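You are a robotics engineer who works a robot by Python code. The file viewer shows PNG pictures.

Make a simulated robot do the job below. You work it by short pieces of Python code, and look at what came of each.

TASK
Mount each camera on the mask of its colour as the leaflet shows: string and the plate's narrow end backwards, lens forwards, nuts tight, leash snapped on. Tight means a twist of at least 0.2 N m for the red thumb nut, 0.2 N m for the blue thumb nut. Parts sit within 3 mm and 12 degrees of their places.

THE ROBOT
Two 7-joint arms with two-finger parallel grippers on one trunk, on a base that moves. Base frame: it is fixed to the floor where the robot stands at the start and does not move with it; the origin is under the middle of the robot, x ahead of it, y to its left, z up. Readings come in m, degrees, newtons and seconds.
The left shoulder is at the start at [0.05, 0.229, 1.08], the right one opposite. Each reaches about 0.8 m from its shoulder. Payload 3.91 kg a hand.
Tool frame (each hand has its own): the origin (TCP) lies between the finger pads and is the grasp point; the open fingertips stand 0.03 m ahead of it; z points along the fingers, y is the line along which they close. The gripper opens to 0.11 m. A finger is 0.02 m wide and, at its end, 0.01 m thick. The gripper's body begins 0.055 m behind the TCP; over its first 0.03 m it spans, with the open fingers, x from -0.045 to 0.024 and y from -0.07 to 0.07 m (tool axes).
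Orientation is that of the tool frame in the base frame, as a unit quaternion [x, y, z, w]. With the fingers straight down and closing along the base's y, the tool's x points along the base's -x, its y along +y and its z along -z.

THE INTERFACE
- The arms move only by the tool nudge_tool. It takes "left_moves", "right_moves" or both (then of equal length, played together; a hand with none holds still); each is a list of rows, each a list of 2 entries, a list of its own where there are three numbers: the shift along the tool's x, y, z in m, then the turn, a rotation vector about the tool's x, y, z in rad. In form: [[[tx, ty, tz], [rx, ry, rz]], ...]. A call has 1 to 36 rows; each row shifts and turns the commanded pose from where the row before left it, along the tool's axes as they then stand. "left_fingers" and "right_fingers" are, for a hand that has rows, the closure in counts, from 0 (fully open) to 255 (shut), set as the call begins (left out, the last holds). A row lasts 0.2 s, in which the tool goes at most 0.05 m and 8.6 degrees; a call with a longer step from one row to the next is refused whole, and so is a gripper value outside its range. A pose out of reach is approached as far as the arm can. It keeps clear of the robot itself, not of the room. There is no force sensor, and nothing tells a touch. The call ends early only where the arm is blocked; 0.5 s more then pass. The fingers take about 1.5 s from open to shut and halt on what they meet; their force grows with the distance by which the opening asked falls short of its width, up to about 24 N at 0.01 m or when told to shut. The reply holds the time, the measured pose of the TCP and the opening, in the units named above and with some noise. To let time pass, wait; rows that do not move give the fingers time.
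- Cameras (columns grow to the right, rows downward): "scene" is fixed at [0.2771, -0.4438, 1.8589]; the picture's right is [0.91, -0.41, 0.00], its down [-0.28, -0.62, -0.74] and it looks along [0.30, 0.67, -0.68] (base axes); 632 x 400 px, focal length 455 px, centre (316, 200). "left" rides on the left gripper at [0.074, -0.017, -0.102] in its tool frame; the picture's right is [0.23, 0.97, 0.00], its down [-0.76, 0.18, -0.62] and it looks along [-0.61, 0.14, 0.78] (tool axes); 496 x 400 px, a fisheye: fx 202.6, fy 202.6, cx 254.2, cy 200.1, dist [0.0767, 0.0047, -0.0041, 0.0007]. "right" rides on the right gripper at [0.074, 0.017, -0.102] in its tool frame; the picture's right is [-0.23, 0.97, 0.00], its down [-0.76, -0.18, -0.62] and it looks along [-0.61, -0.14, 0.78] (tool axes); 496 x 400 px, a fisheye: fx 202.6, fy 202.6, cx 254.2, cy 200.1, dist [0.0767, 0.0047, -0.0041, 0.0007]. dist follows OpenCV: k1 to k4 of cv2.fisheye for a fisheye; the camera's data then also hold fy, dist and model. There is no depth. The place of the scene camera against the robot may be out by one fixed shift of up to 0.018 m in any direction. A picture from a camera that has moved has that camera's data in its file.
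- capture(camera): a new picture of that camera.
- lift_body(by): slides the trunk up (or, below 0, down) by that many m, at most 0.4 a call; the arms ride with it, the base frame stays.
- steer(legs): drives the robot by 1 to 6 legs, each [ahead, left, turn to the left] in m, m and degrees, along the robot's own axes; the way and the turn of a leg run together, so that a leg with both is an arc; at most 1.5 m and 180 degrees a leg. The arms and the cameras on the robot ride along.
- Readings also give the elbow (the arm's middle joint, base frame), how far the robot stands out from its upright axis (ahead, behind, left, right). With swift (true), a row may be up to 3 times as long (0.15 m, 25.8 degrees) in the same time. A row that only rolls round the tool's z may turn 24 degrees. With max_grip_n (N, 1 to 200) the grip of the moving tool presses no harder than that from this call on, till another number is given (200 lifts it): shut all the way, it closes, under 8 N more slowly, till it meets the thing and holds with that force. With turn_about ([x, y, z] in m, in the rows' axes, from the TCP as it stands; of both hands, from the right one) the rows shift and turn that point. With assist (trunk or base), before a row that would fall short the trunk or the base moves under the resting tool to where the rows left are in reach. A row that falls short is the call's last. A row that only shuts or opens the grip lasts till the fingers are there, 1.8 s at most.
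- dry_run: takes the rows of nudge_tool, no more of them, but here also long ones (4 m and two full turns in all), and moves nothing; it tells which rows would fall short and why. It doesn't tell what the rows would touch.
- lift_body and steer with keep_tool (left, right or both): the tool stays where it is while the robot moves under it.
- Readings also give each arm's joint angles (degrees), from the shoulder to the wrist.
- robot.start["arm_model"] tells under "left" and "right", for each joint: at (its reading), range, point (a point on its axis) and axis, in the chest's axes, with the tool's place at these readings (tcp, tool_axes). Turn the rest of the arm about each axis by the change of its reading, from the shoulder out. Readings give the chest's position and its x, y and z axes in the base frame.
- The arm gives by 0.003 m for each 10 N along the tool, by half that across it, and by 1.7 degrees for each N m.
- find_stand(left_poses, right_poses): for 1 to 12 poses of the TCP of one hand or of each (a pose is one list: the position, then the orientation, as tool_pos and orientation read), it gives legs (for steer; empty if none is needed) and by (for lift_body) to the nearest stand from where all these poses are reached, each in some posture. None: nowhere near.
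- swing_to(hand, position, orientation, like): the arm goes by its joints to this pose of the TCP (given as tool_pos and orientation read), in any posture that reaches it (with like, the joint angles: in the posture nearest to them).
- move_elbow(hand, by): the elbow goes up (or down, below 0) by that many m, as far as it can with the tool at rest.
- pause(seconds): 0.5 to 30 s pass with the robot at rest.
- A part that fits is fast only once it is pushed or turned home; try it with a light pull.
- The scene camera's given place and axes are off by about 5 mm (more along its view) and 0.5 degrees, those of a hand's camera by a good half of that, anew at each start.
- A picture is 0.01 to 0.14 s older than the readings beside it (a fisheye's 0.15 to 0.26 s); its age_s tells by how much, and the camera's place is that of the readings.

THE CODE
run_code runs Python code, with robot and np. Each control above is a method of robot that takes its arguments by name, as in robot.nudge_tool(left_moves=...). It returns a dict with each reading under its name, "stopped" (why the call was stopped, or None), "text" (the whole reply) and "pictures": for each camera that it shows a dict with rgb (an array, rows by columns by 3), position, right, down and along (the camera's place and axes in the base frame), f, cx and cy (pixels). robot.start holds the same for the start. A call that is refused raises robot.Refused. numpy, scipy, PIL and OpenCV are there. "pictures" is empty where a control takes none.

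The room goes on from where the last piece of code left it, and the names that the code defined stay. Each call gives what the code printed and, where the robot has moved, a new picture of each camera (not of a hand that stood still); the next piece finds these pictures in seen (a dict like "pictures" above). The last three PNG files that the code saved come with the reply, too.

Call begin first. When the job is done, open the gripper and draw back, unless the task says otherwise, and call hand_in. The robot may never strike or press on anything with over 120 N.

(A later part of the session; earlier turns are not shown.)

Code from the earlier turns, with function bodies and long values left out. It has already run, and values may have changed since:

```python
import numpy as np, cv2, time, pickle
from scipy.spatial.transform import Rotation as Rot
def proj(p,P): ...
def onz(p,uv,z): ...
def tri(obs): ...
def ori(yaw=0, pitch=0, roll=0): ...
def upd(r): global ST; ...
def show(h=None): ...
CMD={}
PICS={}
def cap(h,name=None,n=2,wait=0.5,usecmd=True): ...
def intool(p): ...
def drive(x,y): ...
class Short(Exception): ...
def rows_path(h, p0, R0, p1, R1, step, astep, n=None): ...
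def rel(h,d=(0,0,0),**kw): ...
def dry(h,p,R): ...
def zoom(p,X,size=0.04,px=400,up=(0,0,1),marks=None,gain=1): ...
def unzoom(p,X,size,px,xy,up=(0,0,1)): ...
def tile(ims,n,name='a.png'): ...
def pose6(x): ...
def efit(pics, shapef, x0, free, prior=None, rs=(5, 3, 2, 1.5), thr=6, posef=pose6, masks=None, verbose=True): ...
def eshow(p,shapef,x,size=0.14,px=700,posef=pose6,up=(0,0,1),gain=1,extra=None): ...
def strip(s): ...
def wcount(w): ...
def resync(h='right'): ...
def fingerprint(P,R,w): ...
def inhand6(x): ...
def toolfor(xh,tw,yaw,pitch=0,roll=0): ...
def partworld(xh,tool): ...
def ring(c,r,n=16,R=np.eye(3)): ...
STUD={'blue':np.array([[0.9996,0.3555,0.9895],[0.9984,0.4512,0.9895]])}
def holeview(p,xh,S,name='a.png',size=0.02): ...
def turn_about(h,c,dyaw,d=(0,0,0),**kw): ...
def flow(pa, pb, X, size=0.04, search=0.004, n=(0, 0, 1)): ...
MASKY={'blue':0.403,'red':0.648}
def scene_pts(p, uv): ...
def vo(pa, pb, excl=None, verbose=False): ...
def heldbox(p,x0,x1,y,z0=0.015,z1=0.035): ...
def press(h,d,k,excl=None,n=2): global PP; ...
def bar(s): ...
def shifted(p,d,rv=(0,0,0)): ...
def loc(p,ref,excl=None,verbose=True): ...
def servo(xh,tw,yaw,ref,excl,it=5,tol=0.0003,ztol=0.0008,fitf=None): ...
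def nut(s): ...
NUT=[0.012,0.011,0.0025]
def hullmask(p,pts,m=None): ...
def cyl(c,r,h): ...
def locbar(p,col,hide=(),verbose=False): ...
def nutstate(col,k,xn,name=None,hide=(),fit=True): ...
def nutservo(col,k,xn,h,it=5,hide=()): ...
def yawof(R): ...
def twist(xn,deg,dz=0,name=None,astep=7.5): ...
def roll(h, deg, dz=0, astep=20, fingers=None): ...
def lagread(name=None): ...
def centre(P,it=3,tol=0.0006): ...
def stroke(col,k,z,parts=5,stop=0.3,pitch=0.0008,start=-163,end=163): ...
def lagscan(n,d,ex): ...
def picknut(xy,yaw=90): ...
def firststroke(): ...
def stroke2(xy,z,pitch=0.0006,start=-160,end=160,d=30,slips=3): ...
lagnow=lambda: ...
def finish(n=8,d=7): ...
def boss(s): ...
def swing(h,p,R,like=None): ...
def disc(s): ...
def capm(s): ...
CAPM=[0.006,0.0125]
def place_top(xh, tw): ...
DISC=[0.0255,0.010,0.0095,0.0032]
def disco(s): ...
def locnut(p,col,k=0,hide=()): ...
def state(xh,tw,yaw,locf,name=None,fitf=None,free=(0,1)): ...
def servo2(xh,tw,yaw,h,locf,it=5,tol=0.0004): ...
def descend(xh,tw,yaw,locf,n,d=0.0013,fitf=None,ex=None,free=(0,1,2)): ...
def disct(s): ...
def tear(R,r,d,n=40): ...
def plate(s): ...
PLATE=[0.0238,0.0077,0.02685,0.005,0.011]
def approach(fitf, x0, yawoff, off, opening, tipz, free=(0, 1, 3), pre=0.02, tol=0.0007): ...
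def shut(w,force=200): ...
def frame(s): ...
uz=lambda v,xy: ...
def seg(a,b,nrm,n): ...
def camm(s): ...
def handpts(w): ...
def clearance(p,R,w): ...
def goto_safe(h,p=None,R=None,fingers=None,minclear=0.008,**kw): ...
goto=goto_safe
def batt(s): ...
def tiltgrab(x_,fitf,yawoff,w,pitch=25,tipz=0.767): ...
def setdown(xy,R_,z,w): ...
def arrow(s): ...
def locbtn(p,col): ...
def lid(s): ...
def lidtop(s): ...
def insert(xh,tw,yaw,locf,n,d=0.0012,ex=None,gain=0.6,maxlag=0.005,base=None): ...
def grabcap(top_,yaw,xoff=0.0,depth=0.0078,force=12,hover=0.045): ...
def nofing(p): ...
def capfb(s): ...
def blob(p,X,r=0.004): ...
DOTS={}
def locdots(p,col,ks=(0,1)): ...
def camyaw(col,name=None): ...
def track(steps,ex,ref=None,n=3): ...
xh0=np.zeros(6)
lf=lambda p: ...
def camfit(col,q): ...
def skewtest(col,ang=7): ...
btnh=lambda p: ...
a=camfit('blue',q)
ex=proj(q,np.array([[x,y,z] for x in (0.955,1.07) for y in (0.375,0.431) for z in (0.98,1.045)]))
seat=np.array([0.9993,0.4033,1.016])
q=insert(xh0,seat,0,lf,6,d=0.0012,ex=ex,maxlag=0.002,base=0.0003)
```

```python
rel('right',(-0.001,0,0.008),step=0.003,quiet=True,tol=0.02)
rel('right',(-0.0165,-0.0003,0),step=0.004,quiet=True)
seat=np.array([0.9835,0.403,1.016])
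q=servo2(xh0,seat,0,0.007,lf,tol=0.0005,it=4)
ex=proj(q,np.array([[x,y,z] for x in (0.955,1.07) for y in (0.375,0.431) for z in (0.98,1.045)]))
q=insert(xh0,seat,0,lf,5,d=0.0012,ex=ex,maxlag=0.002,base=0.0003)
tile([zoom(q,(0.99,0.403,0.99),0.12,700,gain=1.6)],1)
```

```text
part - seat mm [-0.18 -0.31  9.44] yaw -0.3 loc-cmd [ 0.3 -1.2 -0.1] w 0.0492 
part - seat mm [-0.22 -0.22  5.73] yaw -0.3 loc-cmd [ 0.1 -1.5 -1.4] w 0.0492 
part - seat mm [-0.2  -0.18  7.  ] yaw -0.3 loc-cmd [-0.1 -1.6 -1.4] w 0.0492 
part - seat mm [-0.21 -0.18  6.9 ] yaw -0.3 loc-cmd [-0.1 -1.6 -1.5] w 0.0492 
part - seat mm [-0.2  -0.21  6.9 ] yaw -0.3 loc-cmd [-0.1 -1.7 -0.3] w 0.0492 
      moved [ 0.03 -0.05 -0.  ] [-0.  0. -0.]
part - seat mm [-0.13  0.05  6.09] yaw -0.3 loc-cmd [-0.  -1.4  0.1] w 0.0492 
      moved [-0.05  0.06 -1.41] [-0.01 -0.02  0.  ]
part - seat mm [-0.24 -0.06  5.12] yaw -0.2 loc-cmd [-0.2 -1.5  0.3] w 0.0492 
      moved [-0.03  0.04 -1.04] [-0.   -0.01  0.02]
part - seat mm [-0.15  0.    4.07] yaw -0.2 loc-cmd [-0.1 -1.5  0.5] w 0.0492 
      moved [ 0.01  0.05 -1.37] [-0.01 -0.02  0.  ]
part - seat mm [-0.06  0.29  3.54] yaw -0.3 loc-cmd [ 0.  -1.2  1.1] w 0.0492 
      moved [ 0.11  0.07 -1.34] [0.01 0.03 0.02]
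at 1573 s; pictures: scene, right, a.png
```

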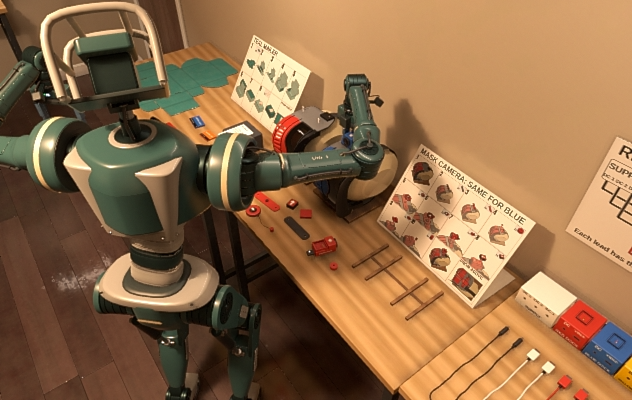

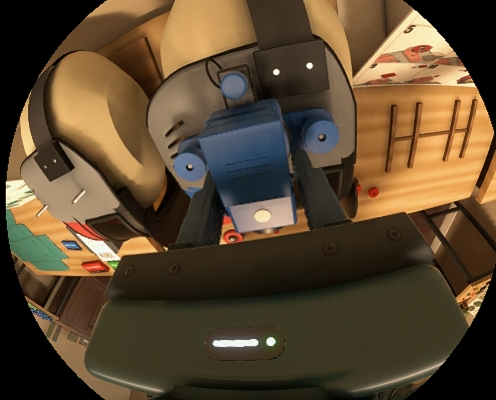

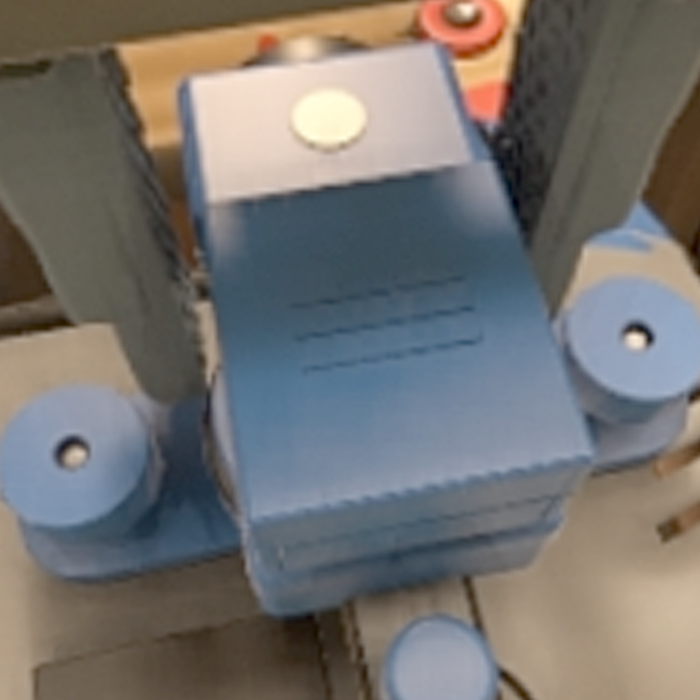

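```python
rel('right',(0.002,0,0),quiet=True,n=2)
goto('right',fingers=255,hold=6,quiet=True,max_grip_n=2,tol=0.02); print('w',ST['right_width'])
q,e,dy=state(xh0,seat,0,lf); a=camfit('blue',q)
ref,p=track([-0.0015]*6,ex)
q=lf(p); print(q['tool'][0]); b=camfit('blue',q); tile([a,b],2)
```

```text
w 0.0467
part - seat mm [2.04 0.29 1.8 ] yaw -0.3 loc-cmd [ 0.1 -1.2 -0.6] w 0.0467 
button [0.9788 0.4031 1.0329] cap [1.047  0.4027 1.016 ] yaw -0.3
cmd [ 0.   0.  -1.5] moved [-0.05  0.03 -0.06] turn [ 0.01 -0.11  0.01] read-cmd [0.8 0.  0.8] w 0.0467
cmd [ 0.  0. -3.] moved [-0.58 -0.01 -1.75] turn [ 0.01 -0.02  0.01] read-cmd [-0.5 -0.9  1.1] w 0.0468
cmd [ 0.   0.  -4.5] moved [-0.74 -0.06 -3.  ] turn [-0.02 -0.09 -0.01] read-cmd [-0.1 -1.8  1.5] w 0.0468
cmd [ 0.  0. -6.] moved [-0.83 -0.08 -3.13] turn [-0.   -0.23 -0.02] read-cmd [-0.2 -1.8  2.9] w 0.0468
cmd [ 0.   0.  -7.5] moved [-1.23 -0.54 -2.97] turn [-0.07 -0.22 -0.08] read-cmd [-0.7 -1.   4.2] w 0.0468
cmd [ 0.  0. -9.] moved [-1.12 -0.63 -2.99] turn [ 0.02 -0.21 -0.04] read-cmd [-0.6 -1.   5.7] w 0.0468
[0.9843 0.4027 1.0151]
button [0.978  0.4025 1.0329] cap [1.0465 0.402  1.016 ] yaw -0.4
at 1583 s; pictures: scene, right, a.png
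```

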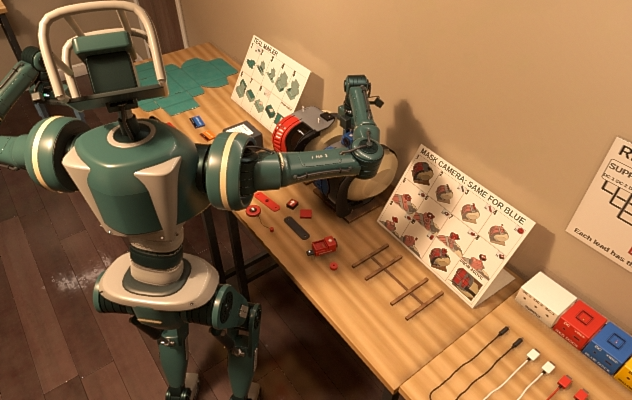

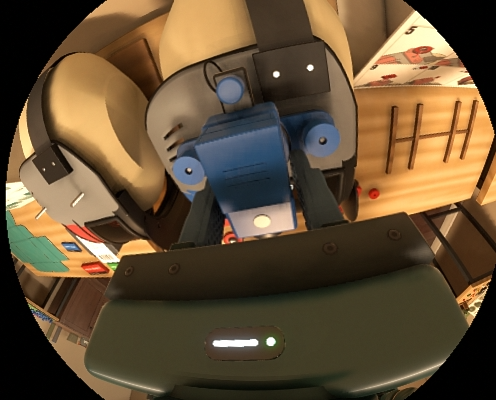

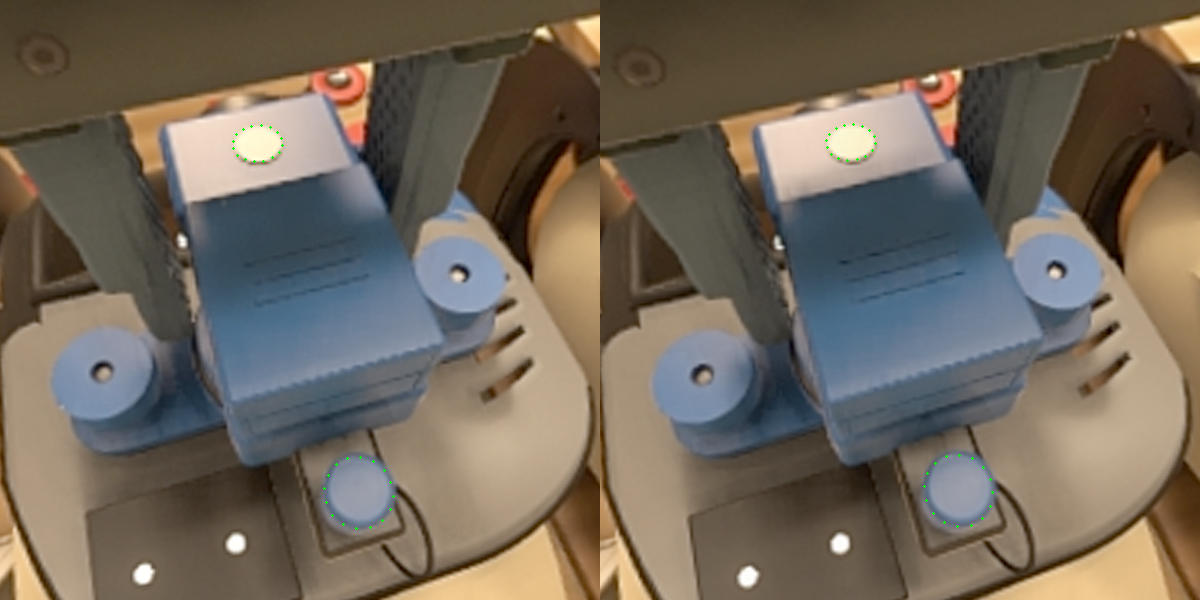

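```python
ref,p=track([-0.0015,0.003,0.003],ex)
goto('right',fingers=wcount(0.0505),hold=3,quiet=True,max_grip_n=20,tol=0.02)
rel('right',(0,0,0.016),step=0.004,quiet=True,tol=0.02); goto('right',fingers=wcount(0.058),hold=2,quiet=True); rel('right',(0,0,0.05),step=0.012,quiet=True)
skewtest('blue')
```

```text
cmd [ 0.   0.  -1.5] moved [-0.08  0.05 -0.05] turn [-0.03 -0.17 -0.03] read-cmd [-1.3 -2.   8. ] w 0.0468
cmd [0.  0.  1.5] moved [0.09 0.01 0.04] turn [-0.01  0.17  0.  ] read-cmd [-0.8 -1.3  4.3] w 0.0468
cmd [0.  0.  4.5] moved [0.12 0.01 0.14] turn [-0.05  0.33  0.02] read-cmd [-0.7 -1.2  1.8] w 0.0468
tcp [0.9988 0.403  1.0353]
button [0.9781 0.4025 1.0329] cap [1.0461 0.4017 1.016 ] yaw -0.7
w 0.0427
button [0.9781 0.4026 1.0329] cap [1.0463 0.4024 1.016 ] yaw -0.1
at 1601 s; pictures: scene, right, a.png
```

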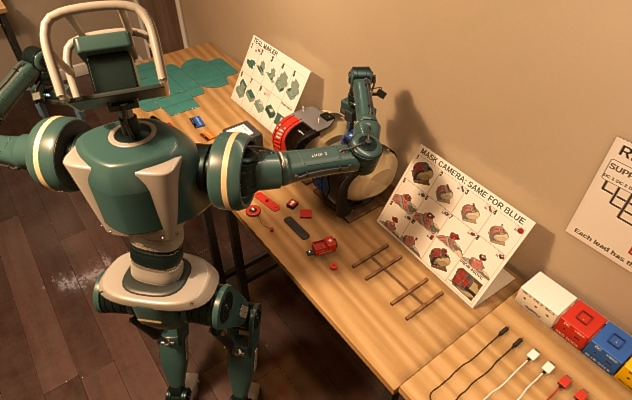

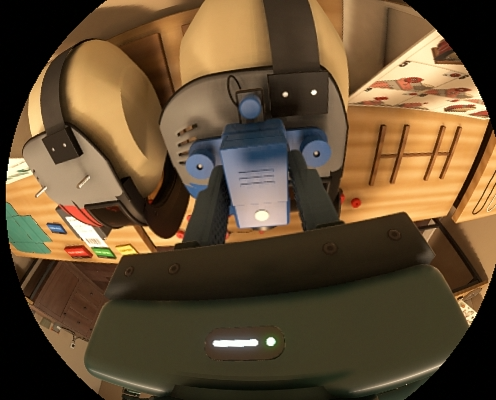

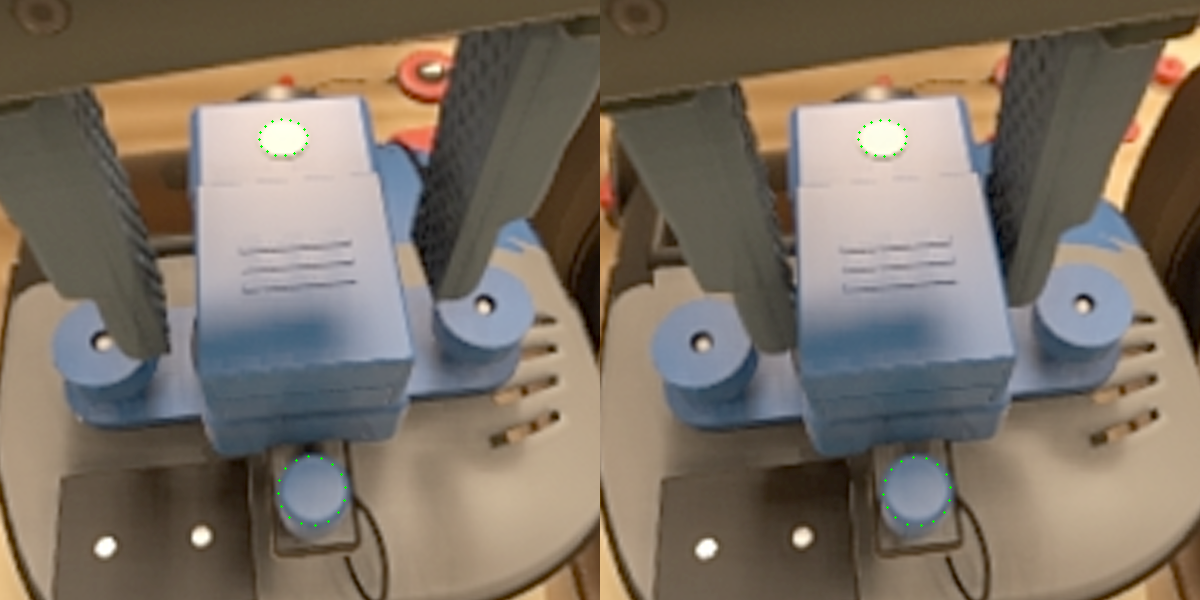

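```python
goto('right',fingers=wcount(0.05),hold=4,quiet=True,max_grip_n=20)
goto('right',None,ori(180,0),quiet=True,n=3)
seat=np.array([0.9996,0.4028,1.036]); q=servo2(xh0,seat,0,0.0,lf,tol=0.0005,it=3)
goto('right',fingers=255,hold=9,quiet=True,max_grip_n=4); print('w',ST['right_width'])
pa=cap('right',None,4,usecmd=False); a=camfit('blue',lf(pa))
ref,p=track([0.002,0.002,0.002],ex)
b=camfit('blue',lf(p)); print(btnh(pa),btnh(p)); tile([a,b],2)
```

```text
part - seat mm [-0.34  1.36 -0.36] yaw 0.0 loc-cmd [-0.1 -0.4 -0.4] w 0.0496 
part - seat mm [-0.08 -0.49  0.47] yaw 0.0 loc-cmd [-0.2 -0.9  0.1] w 0.0496 
w 0.0398
button [0.9777 0.4025 1.0329] cap [1.0459 0.4019 1.016 ] yaw -0.5
cmd [0. 0. 2.] moved [0.18 0.03 0.09] turn [-0.02  0.09 -0.02] read-cmd [ 0.5 -0.4 -3.2] w 0.0398
cmd [0. 0. 4.] moved [ 0.44 -0.04  2.32] turn [ 0.1   0.02 -0.05] read-cmd [ 0.9 -0.3 -2.3] w 0.0399
cmd [0. 0. 6.] moved [0.39 0.02 3.38] turn [ 0.1   0.04 -0.04] read-cmd [ 0.7 -1.3 -3.5] w 0.0399
button [0.9774 0.4025 1.0329] cap [1.046  0.4022 1.016 ] yaw -0.3
[-0.0225 -0.0001  0.003 ] [-0.0196  0.0003  0.003 ]
at 1612 s; pictures: scene, right, a.png
```

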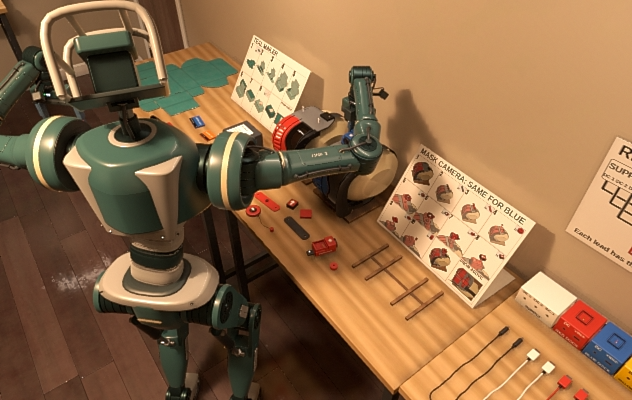

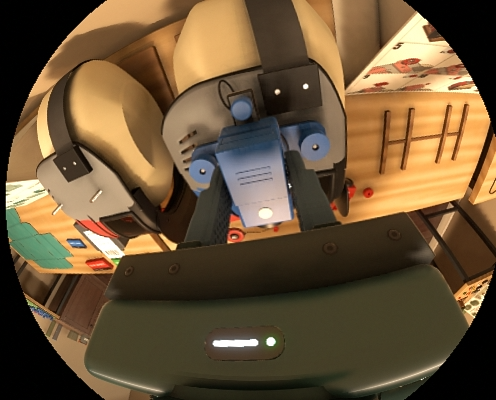

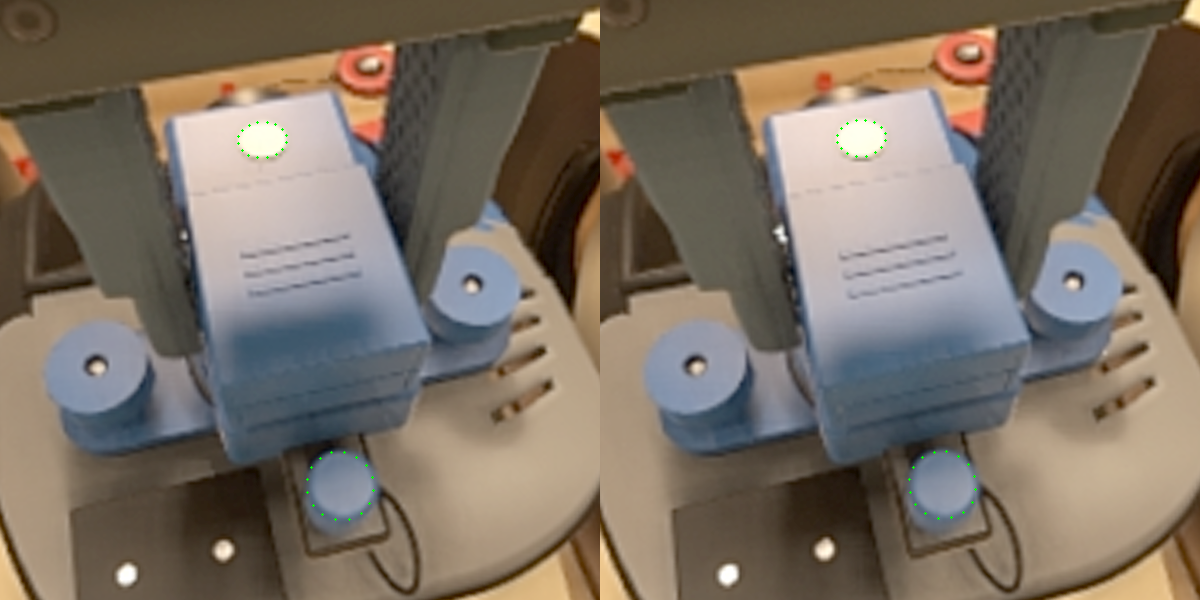

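```python
goto('right',fingers=wcount(0.056),hold=5,quiet=True,max_grip_n=20,tol=0.02)
rel('right',(0,0,0.04),step=0.01,quiet=True,tol=0.02); goto('right',(1.0495,0.403,1.08),fingers=wcount(0.022),hold=2); resync()
goto('right',(1.0495,0.403,1.045),step=0.008)
seat=np.array([1.049,0.4025,1.0385]); q=servo2(xh0,seat,0,0.0,lf,tol=0.0005,it=4)
xc=efit([intool(cap('right',None,4,usecmd=False))],capm,[-0.0025,0,0.0225,0,0,0]+CAPM,[0,1],posef=inhand6,rs=(3,2,1.5))
tile([zoom(q,(1.046,0.403,1.012),0.06,600,gain=1.6)],1)
```

```text
right at [1.0499 0.4038 1.0784] ypr [180.    0.4  -0.2] err [ 0.4  0.8 -1.6] [ 0.2  0.4 -0. ] w 0.0239
right at [1.0503 0.4003 1.0455] ypr [180.    0.4  -0.2] err [ 0.8 -2.7  0.5] [0.  0.1 0. ] w 0.0218
part - seat mm [ 0.08 -2.29  7.65] yaw 0.0 loc-cmd [-0.4 -2.8  1.1] w 0.0218 
part - seat mm [-0.01 -0.09 -0.19] yaw -0.0 loc-cmd [-0.4 -2.9  1. ] w 0.0218 
efit [-0.0021  0.0001  0.0225] [0. 0. 0.] [ 6.  12.5] n [23] med px 0.31
at 1620 s; pictures: scene, right, a.png
```

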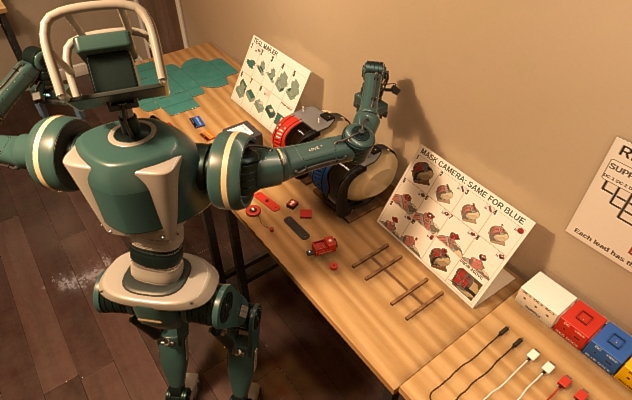

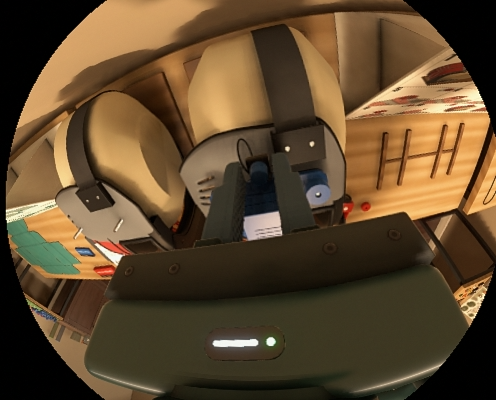

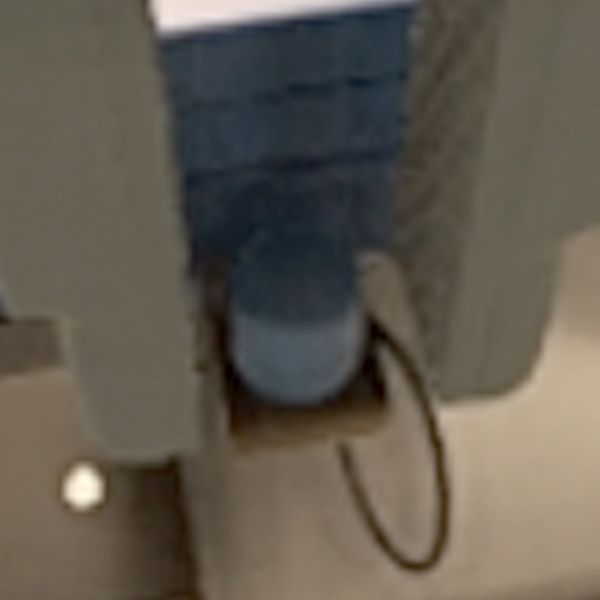

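```python
goto('right',fingers=wcount(0.016),hold=3,quiet=True,max_grip_n=1.5); goto('right',fingers=255,hold=8,quiet=True,max_grip_n=1.5); print('w',ST['right_width'])
ex=proj(q,np.array([[x,y,z] for x in (0.955,1.07) for y in (0.385,0.431) for z in (0.98,1.045)]))
ims=[]; X=(1.04,0.403,1.015); M=ring((1.046,0.4023,1.016),0.006,24)
ref=cap('right',None,4,usecmd=False); ims.append(zoom(lf(ref),X,0.06,450,gain=1.8,marks=M))
for i in range(3):
    ref,p=track([0.0018],ex,ref=ref); ims.append(zoom(lf(p),X,0.06,450,gain=1.8,marks=M))
tile(ims,4)
```

```text
w 0.0126
cmd [0.  0.  1.8] moved [0.31 0.08 0.74] turn [-0.01  0.05 -0.  ] read-cmd [ 0.5 -2.2  0.1] w 0.0128
cmd [0.  0.  1.8] moved [ 0.57 -0.01  2.73] turn [0.   0.02 0.01] read-cmd [ 0.9 -3.4  0.7] w 0.0127
cmd [0.  0.  1.8] moved [ 0.38 -0.03  5.26] turn [0.01 0.09 0.  ] read-cmd [ 0.  -2.6  0.7] w 0.0123
at 1628 s; pictures: scene, right, a.png
```

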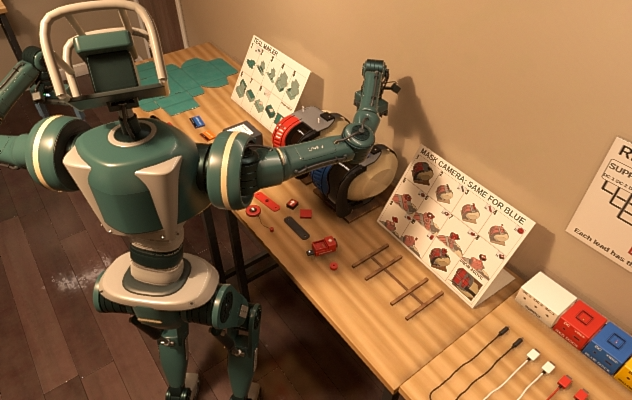

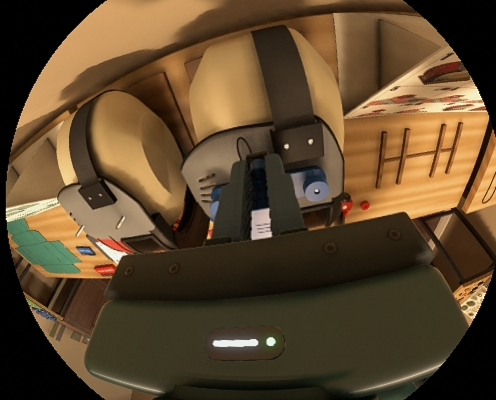

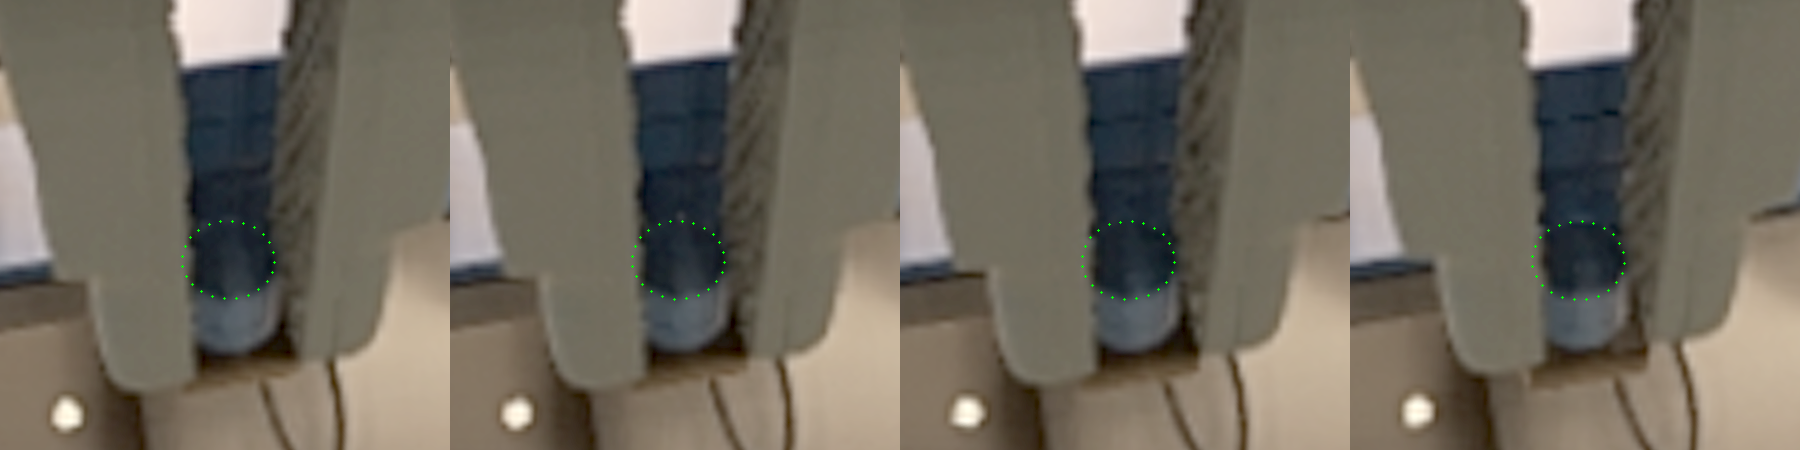

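```python
goto('right',fingers=wcount(0.03),hold=5,quiet=True,max_grip_n=20)
rel('right',(0.002,0,0.04),step=0.01,quiet=True); resync()
skewtest('blue')
goto('right',fingers=wcount(0.07),hold=5,quiet=True,max_grip_n=200); rel('right',(0,0,0.075),step=0.012)
```

```text
tcp [0.9994 0.403  1.0347]
button [0.978  0.4027 1.0329] cap [1.0462 0.4019 1.016 ] yaw -0.6
w 0.0425
button [0.9775 0.4026 1.0329] cap [1.046  0.4021 1.016 ] yaw -0.4
right at [0.9991 0.4015 1.1098] ypr [-173.3   -0.5   -0. ] err [-0.5 -1.6 -1.2] [ 0.1 -0.5 -0.3] w 0.0697
at 1643 s; pictures: scene, right, a.png
```

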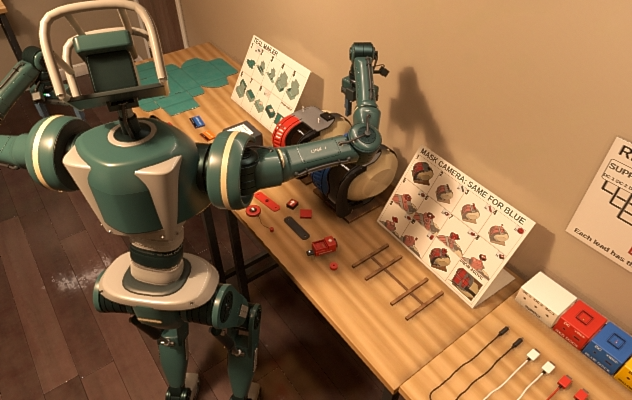

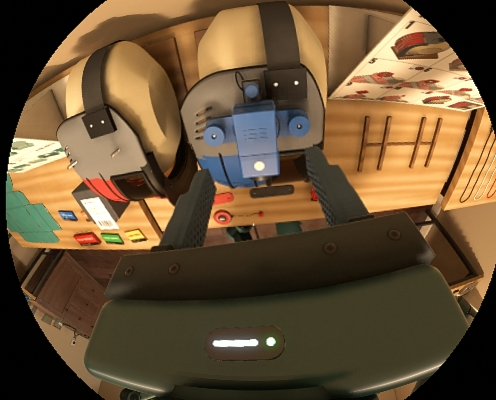

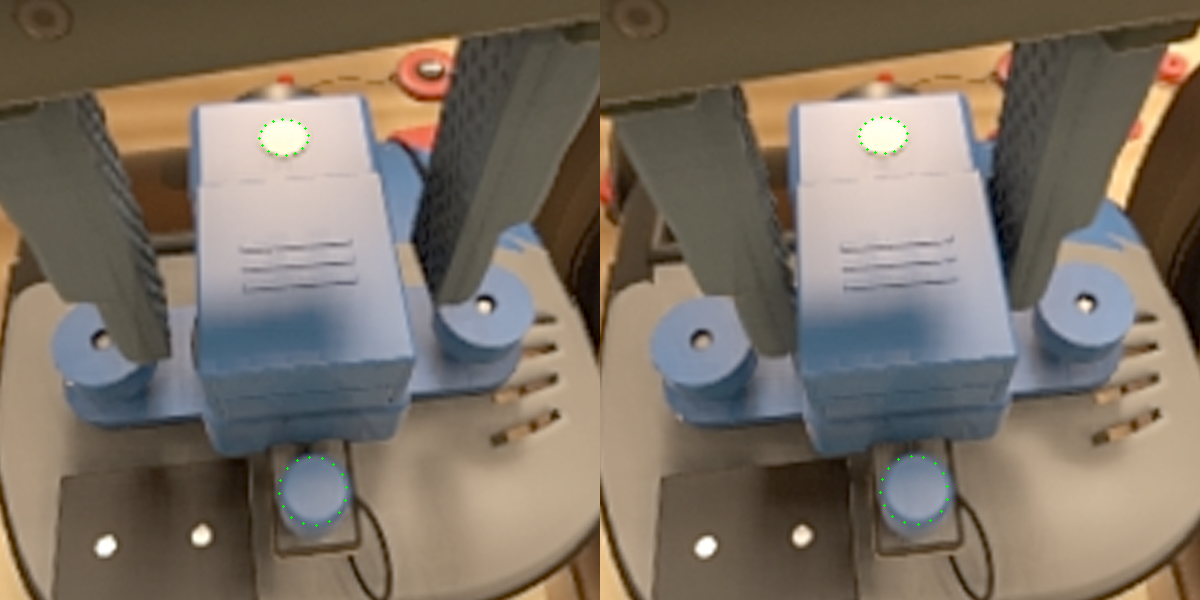

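```python
import linecache
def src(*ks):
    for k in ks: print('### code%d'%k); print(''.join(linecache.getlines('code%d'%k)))
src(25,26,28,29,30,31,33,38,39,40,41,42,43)
```

```text
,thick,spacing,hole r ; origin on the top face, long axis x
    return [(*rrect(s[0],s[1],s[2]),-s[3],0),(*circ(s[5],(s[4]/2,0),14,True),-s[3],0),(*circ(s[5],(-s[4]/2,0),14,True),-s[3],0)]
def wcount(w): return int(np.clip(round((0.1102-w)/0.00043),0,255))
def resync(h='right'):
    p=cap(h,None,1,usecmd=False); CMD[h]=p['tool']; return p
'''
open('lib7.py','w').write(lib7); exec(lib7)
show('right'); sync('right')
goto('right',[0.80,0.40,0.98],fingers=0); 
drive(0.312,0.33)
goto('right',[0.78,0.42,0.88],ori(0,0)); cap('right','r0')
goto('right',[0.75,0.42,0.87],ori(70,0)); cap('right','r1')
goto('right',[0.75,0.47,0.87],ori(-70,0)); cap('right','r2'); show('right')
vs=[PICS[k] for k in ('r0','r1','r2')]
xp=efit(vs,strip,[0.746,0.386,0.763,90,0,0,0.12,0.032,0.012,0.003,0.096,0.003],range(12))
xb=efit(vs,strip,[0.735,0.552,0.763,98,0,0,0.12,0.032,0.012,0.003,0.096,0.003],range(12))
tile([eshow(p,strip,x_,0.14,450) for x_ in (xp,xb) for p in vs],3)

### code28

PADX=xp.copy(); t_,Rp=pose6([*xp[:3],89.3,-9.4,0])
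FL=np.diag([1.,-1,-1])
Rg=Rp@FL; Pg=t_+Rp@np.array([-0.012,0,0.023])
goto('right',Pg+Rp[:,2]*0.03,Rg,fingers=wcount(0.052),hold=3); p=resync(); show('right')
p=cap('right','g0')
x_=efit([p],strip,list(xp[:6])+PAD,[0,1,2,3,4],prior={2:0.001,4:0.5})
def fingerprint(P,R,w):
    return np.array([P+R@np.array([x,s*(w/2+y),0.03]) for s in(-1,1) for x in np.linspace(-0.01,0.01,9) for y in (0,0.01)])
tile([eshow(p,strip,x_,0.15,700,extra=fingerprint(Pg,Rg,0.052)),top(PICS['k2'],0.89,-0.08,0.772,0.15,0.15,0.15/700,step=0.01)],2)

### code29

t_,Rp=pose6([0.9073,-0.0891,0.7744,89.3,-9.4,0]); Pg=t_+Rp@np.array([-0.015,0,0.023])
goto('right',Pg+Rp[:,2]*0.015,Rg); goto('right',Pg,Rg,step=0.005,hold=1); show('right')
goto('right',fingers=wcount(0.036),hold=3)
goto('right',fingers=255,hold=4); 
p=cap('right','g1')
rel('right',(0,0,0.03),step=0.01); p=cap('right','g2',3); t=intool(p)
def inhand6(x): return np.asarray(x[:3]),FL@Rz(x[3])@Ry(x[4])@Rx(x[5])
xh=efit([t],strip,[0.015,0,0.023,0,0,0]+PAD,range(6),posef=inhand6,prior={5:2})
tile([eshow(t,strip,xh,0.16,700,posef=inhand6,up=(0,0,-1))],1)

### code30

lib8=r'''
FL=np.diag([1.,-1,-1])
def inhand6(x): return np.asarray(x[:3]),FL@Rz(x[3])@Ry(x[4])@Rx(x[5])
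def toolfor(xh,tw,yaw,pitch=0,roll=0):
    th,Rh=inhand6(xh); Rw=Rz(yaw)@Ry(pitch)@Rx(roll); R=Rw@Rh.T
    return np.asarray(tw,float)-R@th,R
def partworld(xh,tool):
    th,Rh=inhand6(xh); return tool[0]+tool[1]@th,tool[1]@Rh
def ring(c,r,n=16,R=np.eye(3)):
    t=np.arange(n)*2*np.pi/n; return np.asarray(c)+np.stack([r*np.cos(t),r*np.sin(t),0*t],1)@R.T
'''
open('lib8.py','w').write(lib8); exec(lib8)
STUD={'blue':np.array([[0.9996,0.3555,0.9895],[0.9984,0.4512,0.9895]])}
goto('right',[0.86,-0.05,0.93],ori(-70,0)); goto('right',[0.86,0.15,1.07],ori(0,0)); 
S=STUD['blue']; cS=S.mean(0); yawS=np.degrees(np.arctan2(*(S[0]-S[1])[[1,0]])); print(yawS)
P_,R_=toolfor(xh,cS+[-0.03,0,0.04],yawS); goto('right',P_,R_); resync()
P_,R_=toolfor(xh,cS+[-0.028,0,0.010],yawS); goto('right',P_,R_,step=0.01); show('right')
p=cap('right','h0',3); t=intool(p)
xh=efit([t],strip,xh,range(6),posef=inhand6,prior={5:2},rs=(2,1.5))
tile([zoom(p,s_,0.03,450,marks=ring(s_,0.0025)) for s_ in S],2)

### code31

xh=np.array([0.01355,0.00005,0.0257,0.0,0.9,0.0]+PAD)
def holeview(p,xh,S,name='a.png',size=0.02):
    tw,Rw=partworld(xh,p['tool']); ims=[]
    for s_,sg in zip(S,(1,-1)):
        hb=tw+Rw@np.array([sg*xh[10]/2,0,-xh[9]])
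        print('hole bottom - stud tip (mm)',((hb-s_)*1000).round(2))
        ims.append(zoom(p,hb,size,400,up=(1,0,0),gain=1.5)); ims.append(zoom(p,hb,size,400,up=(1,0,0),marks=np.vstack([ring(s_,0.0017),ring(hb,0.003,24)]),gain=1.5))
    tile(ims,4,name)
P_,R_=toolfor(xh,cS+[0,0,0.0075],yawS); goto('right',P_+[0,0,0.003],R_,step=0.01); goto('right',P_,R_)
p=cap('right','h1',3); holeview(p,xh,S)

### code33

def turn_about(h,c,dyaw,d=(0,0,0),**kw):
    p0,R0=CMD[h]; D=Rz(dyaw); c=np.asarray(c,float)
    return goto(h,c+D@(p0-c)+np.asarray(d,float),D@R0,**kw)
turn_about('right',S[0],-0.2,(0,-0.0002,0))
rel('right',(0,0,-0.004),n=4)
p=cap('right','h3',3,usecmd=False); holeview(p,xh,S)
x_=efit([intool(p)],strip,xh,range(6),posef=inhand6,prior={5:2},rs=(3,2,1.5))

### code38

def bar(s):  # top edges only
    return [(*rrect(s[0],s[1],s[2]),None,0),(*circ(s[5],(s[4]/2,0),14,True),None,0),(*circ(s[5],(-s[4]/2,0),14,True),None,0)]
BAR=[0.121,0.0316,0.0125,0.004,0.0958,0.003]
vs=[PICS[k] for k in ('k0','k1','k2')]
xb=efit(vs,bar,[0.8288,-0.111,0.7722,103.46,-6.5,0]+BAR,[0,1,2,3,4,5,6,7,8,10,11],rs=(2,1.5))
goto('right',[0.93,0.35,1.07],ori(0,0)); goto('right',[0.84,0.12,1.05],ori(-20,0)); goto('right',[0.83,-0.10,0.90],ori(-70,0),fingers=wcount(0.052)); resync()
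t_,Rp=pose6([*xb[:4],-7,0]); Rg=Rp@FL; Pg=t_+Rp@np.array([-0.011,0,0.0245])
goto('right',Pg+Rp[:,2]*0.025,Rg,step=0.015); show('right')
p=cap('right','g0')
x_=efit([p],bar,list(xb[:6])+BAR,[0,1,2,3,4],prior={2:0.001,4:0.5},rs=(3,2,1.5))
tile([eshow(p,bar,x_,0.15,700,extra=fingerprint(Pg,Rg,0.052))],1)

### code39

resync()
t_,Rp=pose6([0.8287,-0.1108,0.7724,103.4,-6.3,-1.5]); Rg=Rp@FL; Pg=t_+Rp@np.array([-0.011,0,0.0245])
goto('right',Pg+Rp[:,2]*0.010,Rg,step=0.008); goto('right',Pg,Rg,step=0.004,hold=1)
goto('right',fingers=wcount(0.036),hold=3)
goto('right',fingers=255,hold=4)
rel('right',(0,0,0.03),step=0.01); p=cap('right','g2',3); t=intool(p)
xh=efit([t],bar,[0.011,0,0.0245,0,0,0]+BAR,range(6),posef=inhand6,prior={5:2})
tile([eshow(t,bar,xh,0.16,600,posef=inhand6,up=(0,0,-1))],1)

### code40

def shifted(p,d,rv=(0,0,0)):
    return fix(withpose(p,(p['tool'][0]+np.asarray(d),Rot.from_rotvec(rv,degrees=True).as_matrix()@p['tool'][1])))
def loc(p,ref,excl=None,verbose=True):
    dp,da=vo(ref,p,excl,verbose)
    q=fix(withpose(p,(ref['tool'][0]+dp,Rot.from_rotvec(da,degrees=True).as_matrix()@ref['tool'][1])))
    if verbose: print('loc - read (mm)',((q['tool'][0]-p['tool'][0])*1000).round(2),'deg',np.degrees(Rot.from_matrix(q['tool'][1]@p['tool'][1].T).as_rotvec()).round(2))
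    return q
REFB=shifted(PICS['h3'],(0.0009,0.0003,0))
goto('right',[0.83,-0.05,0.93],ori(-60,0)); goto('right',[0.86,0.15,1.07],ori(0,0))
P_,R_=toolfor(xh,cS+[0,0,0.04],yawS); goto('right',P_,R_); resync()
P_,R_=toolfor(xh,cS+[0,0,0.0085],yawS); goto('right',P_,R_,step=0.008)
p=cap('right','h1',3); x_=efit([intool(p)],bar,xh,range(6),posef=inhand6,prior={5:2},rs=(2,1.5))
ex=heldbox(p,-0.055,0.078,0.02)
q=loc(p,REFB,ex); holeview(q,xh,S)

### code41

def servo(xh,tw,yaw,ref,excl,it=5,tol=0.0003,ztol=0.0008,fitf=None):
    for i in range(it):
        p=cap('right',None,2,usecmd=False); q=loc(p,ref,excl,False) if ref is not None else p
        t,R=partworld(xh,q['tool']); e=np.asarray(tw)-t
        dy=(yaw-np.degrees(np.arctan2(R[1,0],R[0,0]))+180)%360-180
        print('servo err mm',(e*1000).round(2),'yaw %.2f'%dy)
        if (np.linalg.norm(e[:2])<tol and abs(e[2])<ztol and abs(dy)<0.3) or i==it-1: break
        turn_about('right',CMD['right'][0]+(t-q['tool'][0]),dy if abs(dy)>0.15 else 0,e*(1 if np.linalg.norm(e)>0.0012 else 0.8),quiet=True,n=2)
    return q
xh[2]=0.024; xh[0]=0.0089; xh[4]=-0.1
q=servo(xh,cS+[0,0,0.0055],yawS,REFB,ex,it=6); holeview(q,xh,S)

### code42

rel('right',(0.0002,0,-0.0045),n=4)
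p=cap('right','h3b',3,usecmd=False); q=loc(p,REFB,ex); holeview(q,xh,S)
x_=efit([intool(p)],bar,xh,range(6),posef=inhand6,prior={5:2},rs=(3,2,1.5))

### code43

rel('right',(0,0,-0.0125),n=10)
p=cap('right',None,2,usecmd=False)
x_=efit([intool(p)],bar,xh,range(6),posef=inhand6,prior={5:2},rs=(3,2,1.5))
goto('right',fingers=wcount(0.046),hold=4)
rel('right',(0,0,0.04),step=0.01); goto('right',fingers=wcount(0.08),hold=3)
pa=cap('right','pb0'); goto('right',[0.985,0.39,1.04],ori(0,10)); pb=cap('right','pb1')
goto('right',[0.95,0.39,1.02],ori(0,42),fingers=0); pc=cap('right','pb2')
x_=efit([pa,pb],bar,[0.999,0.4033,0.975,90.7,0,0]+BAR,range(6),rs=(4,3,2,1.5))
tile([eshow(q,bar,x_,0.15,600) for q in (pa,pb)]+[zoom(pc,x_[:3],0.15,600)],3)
at 1643 s; pictures: none, as the robot has not moved
```

```python
GUARD={'blue':True,'red':False}
def stackclear(p,R,w):
    P=np.asarray(p)+np.vstack([handpts(w),[[0,0,0.045]]])@R.T; c=1
    for col,on in GUARD.items():
        if on:
            y=MASKY[col]; lo=np.array([0.95,y-0.025,0.9]); hi=np.array([1.06,y+0.025,1.04])
            c=min(c,np.linalg.norm(np.maximum(np.maximum(lo-P,P-hi),0),axis=1).min())
    return c
def goto_safe2(h,p=None,R=None,fingers=None,**kw):
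    if h=='right' and (p is not None or R is not None):
        p0,R0=CMD[h]; p1=p0 if p is None else np.asarray(p,float); R1=R0 if R is None else R
        w=max(ST['right_width'],0 if fingers is None else 0.1102-0.00043*fingers); a,B=p0.copy(),R0.copy(); c=1
        for t,r in rows_path(h,p0,R0,p1,R1,0.01,4):
            a=a+B@t; B=B@Rot.from_rotvec(r).as_matrix(); c=min(c,stackclear(a,B,w))
        if c<0.015: raise Short('not moved: clearance to a finished camera %.3f'%c)
    return goto_safe(h,p,R,fingers,**kw)
goto=goto_safe2
resync(); goto('right',[0.99,0.403,1.13],ori(120,0)); goto('right',[0.99,0.403,1.13],ori(45,0),fingers=0)
drive(0.315,0.61)
vb=[]
for i,(t,R_) in enumerate([([0.996,0.648,1.09],ori(45,0)),([1.005,0.635,1.045],ori(0,0)),([0.996,0.648,1.045],ori(45,0)),([1.005,0.648,1.04],ori(90,0)),([0.996,0.655,1.045],ori(150,0)),([1.0,0.648,1.045],ori(195,0))]):
    r=goto('right',t,R_,quiet=True); 
    if i: cap('right','mr%d'%i,3); vb.append('mr%d'%i)
show('right')
tile([zoom(PICS[v],X_,0.04,300) for X_ in ([0.997,0.600,0.978],[0.995,0.696,0.978]) for v in vb],5)
```

```text
right at [0.9907 0.4044 1.1288] ypr [119.9  -0.    0. ] err [ 0.7  1.4 -1.2] [ 0.   0.  -0.1] w 0.0697
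right at [0.9917 0.4028 1.1308] ypr [45.2  0.  -0.2] err [ 1.7 -0.2  0.8] [-0.1 -0.1  0.2] w 0.1096
left p [0.2473 1.1872 1.0862] ypr [45.8 -0.   0. ] w 0.1098 q [34.6, 78.2, -11.9, 108.2, 87.6, -115.0, 22.5] elb [0.006 1.065 1.153]
right p [0.9832 0.643  1.1306] ypr [45.9 -0.1 -0.1] w 0.1096 q [93.2, 62.3, -70.7, 74.4, 85.1, -111.7, 11.2] elb [0.815 0.421 1.214]
base [0.3131 0.6163 0.    ] 58.2 chest [0.3128 0.6156 1.195 ] t 1651.3
right p [0.9991 0.647  1.045 ] ypr [-165.     0.1   -0. ] w 0.1096 q [83.5, 63.0, -73.0, 73.2, 83.9, -99.9, -140.1] elb [0.814 0.417 1.188]
at 1663 s; pictures: scene, right, left, a.png
```

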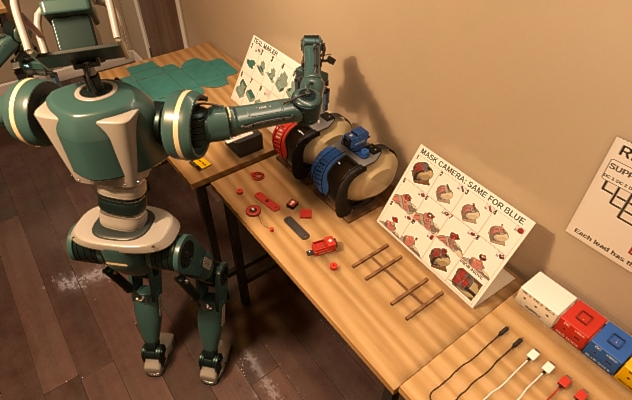

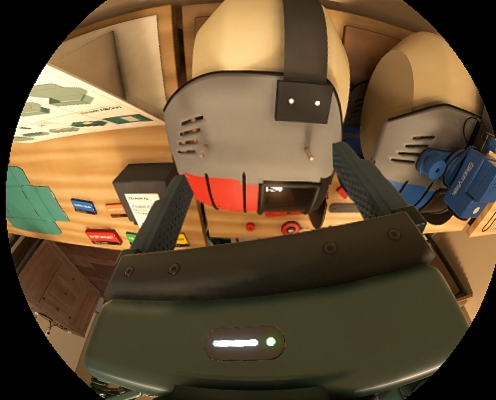

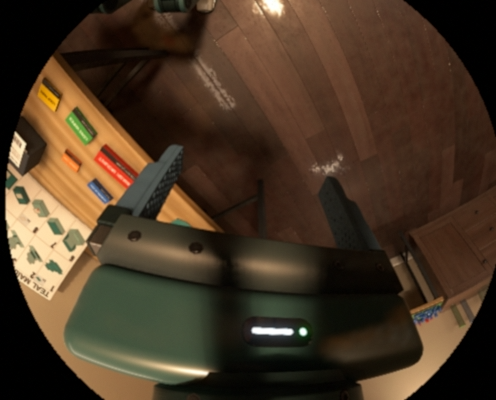

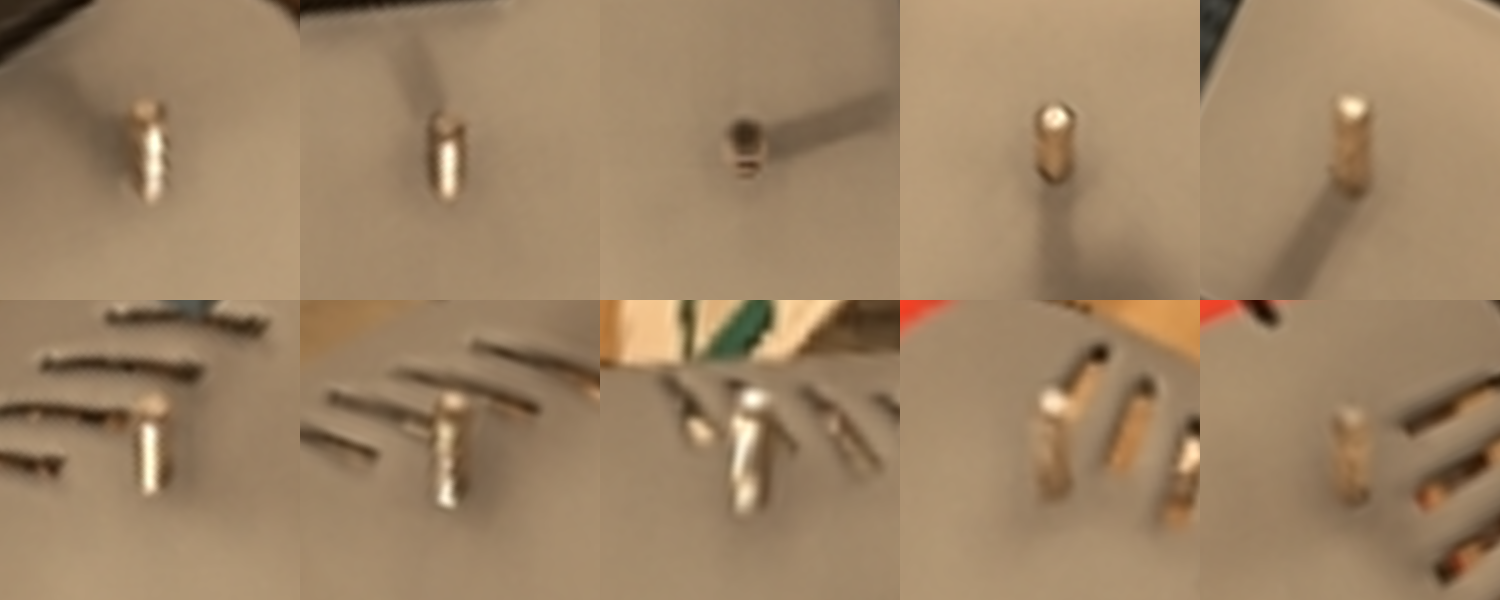

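```python
V=[PICS[v] for v in vb]
D0=np.array([[1.0423,0.6228,0.9767],[1.0428,0.601,0.9768]])
def blobz(p,X,r=0.005):
    X=np.array(X)
    for _ in range(2): uv=blob(p,X,r); X=onz(p,uv,X[2]); r=0.004
    return uv
for it in range(2):
    for k in (0,1):
        obs=[(p,blobz(p,D0[k])) for p in V]; D0[k],r=tri(obs)
        if it: print(D0[k],r)
DOTS['red']=D0.copy()
VL=[locdots(p,'red') for p in V]; print([((a['tool'][0]-b['tool'][0])*1000).round(1) for a,b in zip(VL,V)])
T0=[(146,110),(146,124),(145,133),(155,117),(151,106)]; T1=[(154,105),(153,101),(155,98),(153,102),(150,115)]
SR=[]
for X_,T in (([0.997,0.600,0.978],T0),([0.995,0.696,0.978],T1)):
    uv=[unzoom(p,X_,0.04,300,t) for p,t in zip(V,T)]
    a,r=tri(list(zip(V,uv))); b,r2=tri(list(zip(VL,uv))); print(a,b,r2); SR.append(b)
SR=np.array(SR); print('spacing',np.linalg.norm(SR[0,:2]-SR[1,:2]), 'blue offs',DOTS['blue']-STUD['blue'].mean(0),'red',D0-SR.mean(0))
tile([zoom(p,s_,0.02,300,marks=ring(s_,0.0017)) for s_ in SR for p in VL]+[zoom(p,D0.mean(0),0.04,300,marks=np.vstack([ring(d,0.002) for d in D0])) for p in VL],5)
```

```text
[1.0419 0.6218 0.9766] [array([-0.3, -0.6]), array([-0.1,  0.3]), array([-0.5,  0.4]), array([-0.1, -0.4]), array([-0.2,  0.5])]
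[1.0421 0.6    0.9767] [array([-0.4, -0.8]), array([-0.2,  0.4]), array([-0.6,  0.4]), array([-0.1, -0.4]), array([-0.2,  0.5])]
[array([-0.9, -0.1,  0. ]), array([0.4, 0. , 0. ]), array([0.6, 0.2, 0. ]), array([ 0.3, -0.1,  0. ]), array([-0.4,  0.1,  0. ])]
[0.9967 0.6005 0.9895] [0.9967 0.6005 0.9894] [array([0.3, 0.3]), array([-0.2, -0. ]), array([ 0.5, -0.4]), array([-0.,  0.]), array([-0.2, -0.1])]
[0.9957 0.6959 0.9893] [0.9957 0.6959 0.9892] [array([-0.2,  0.7]), array([ 0.1, -0.1]), array([ 0.5, -0.2]), array([ 0.1, -0.2]), array([-0.4, -0.1])]
spacing 0.09546436369019887 blue offs [[ 0.046  -0.0263 -0.0128]
 [ 0.0462 -0.0482 -0.0127]] red [[ 0.0457 -0.0263 -0.0128]
 [ 0.046  -0.0482 -0.0126]]
at 1663 s; pictures: a.png
```

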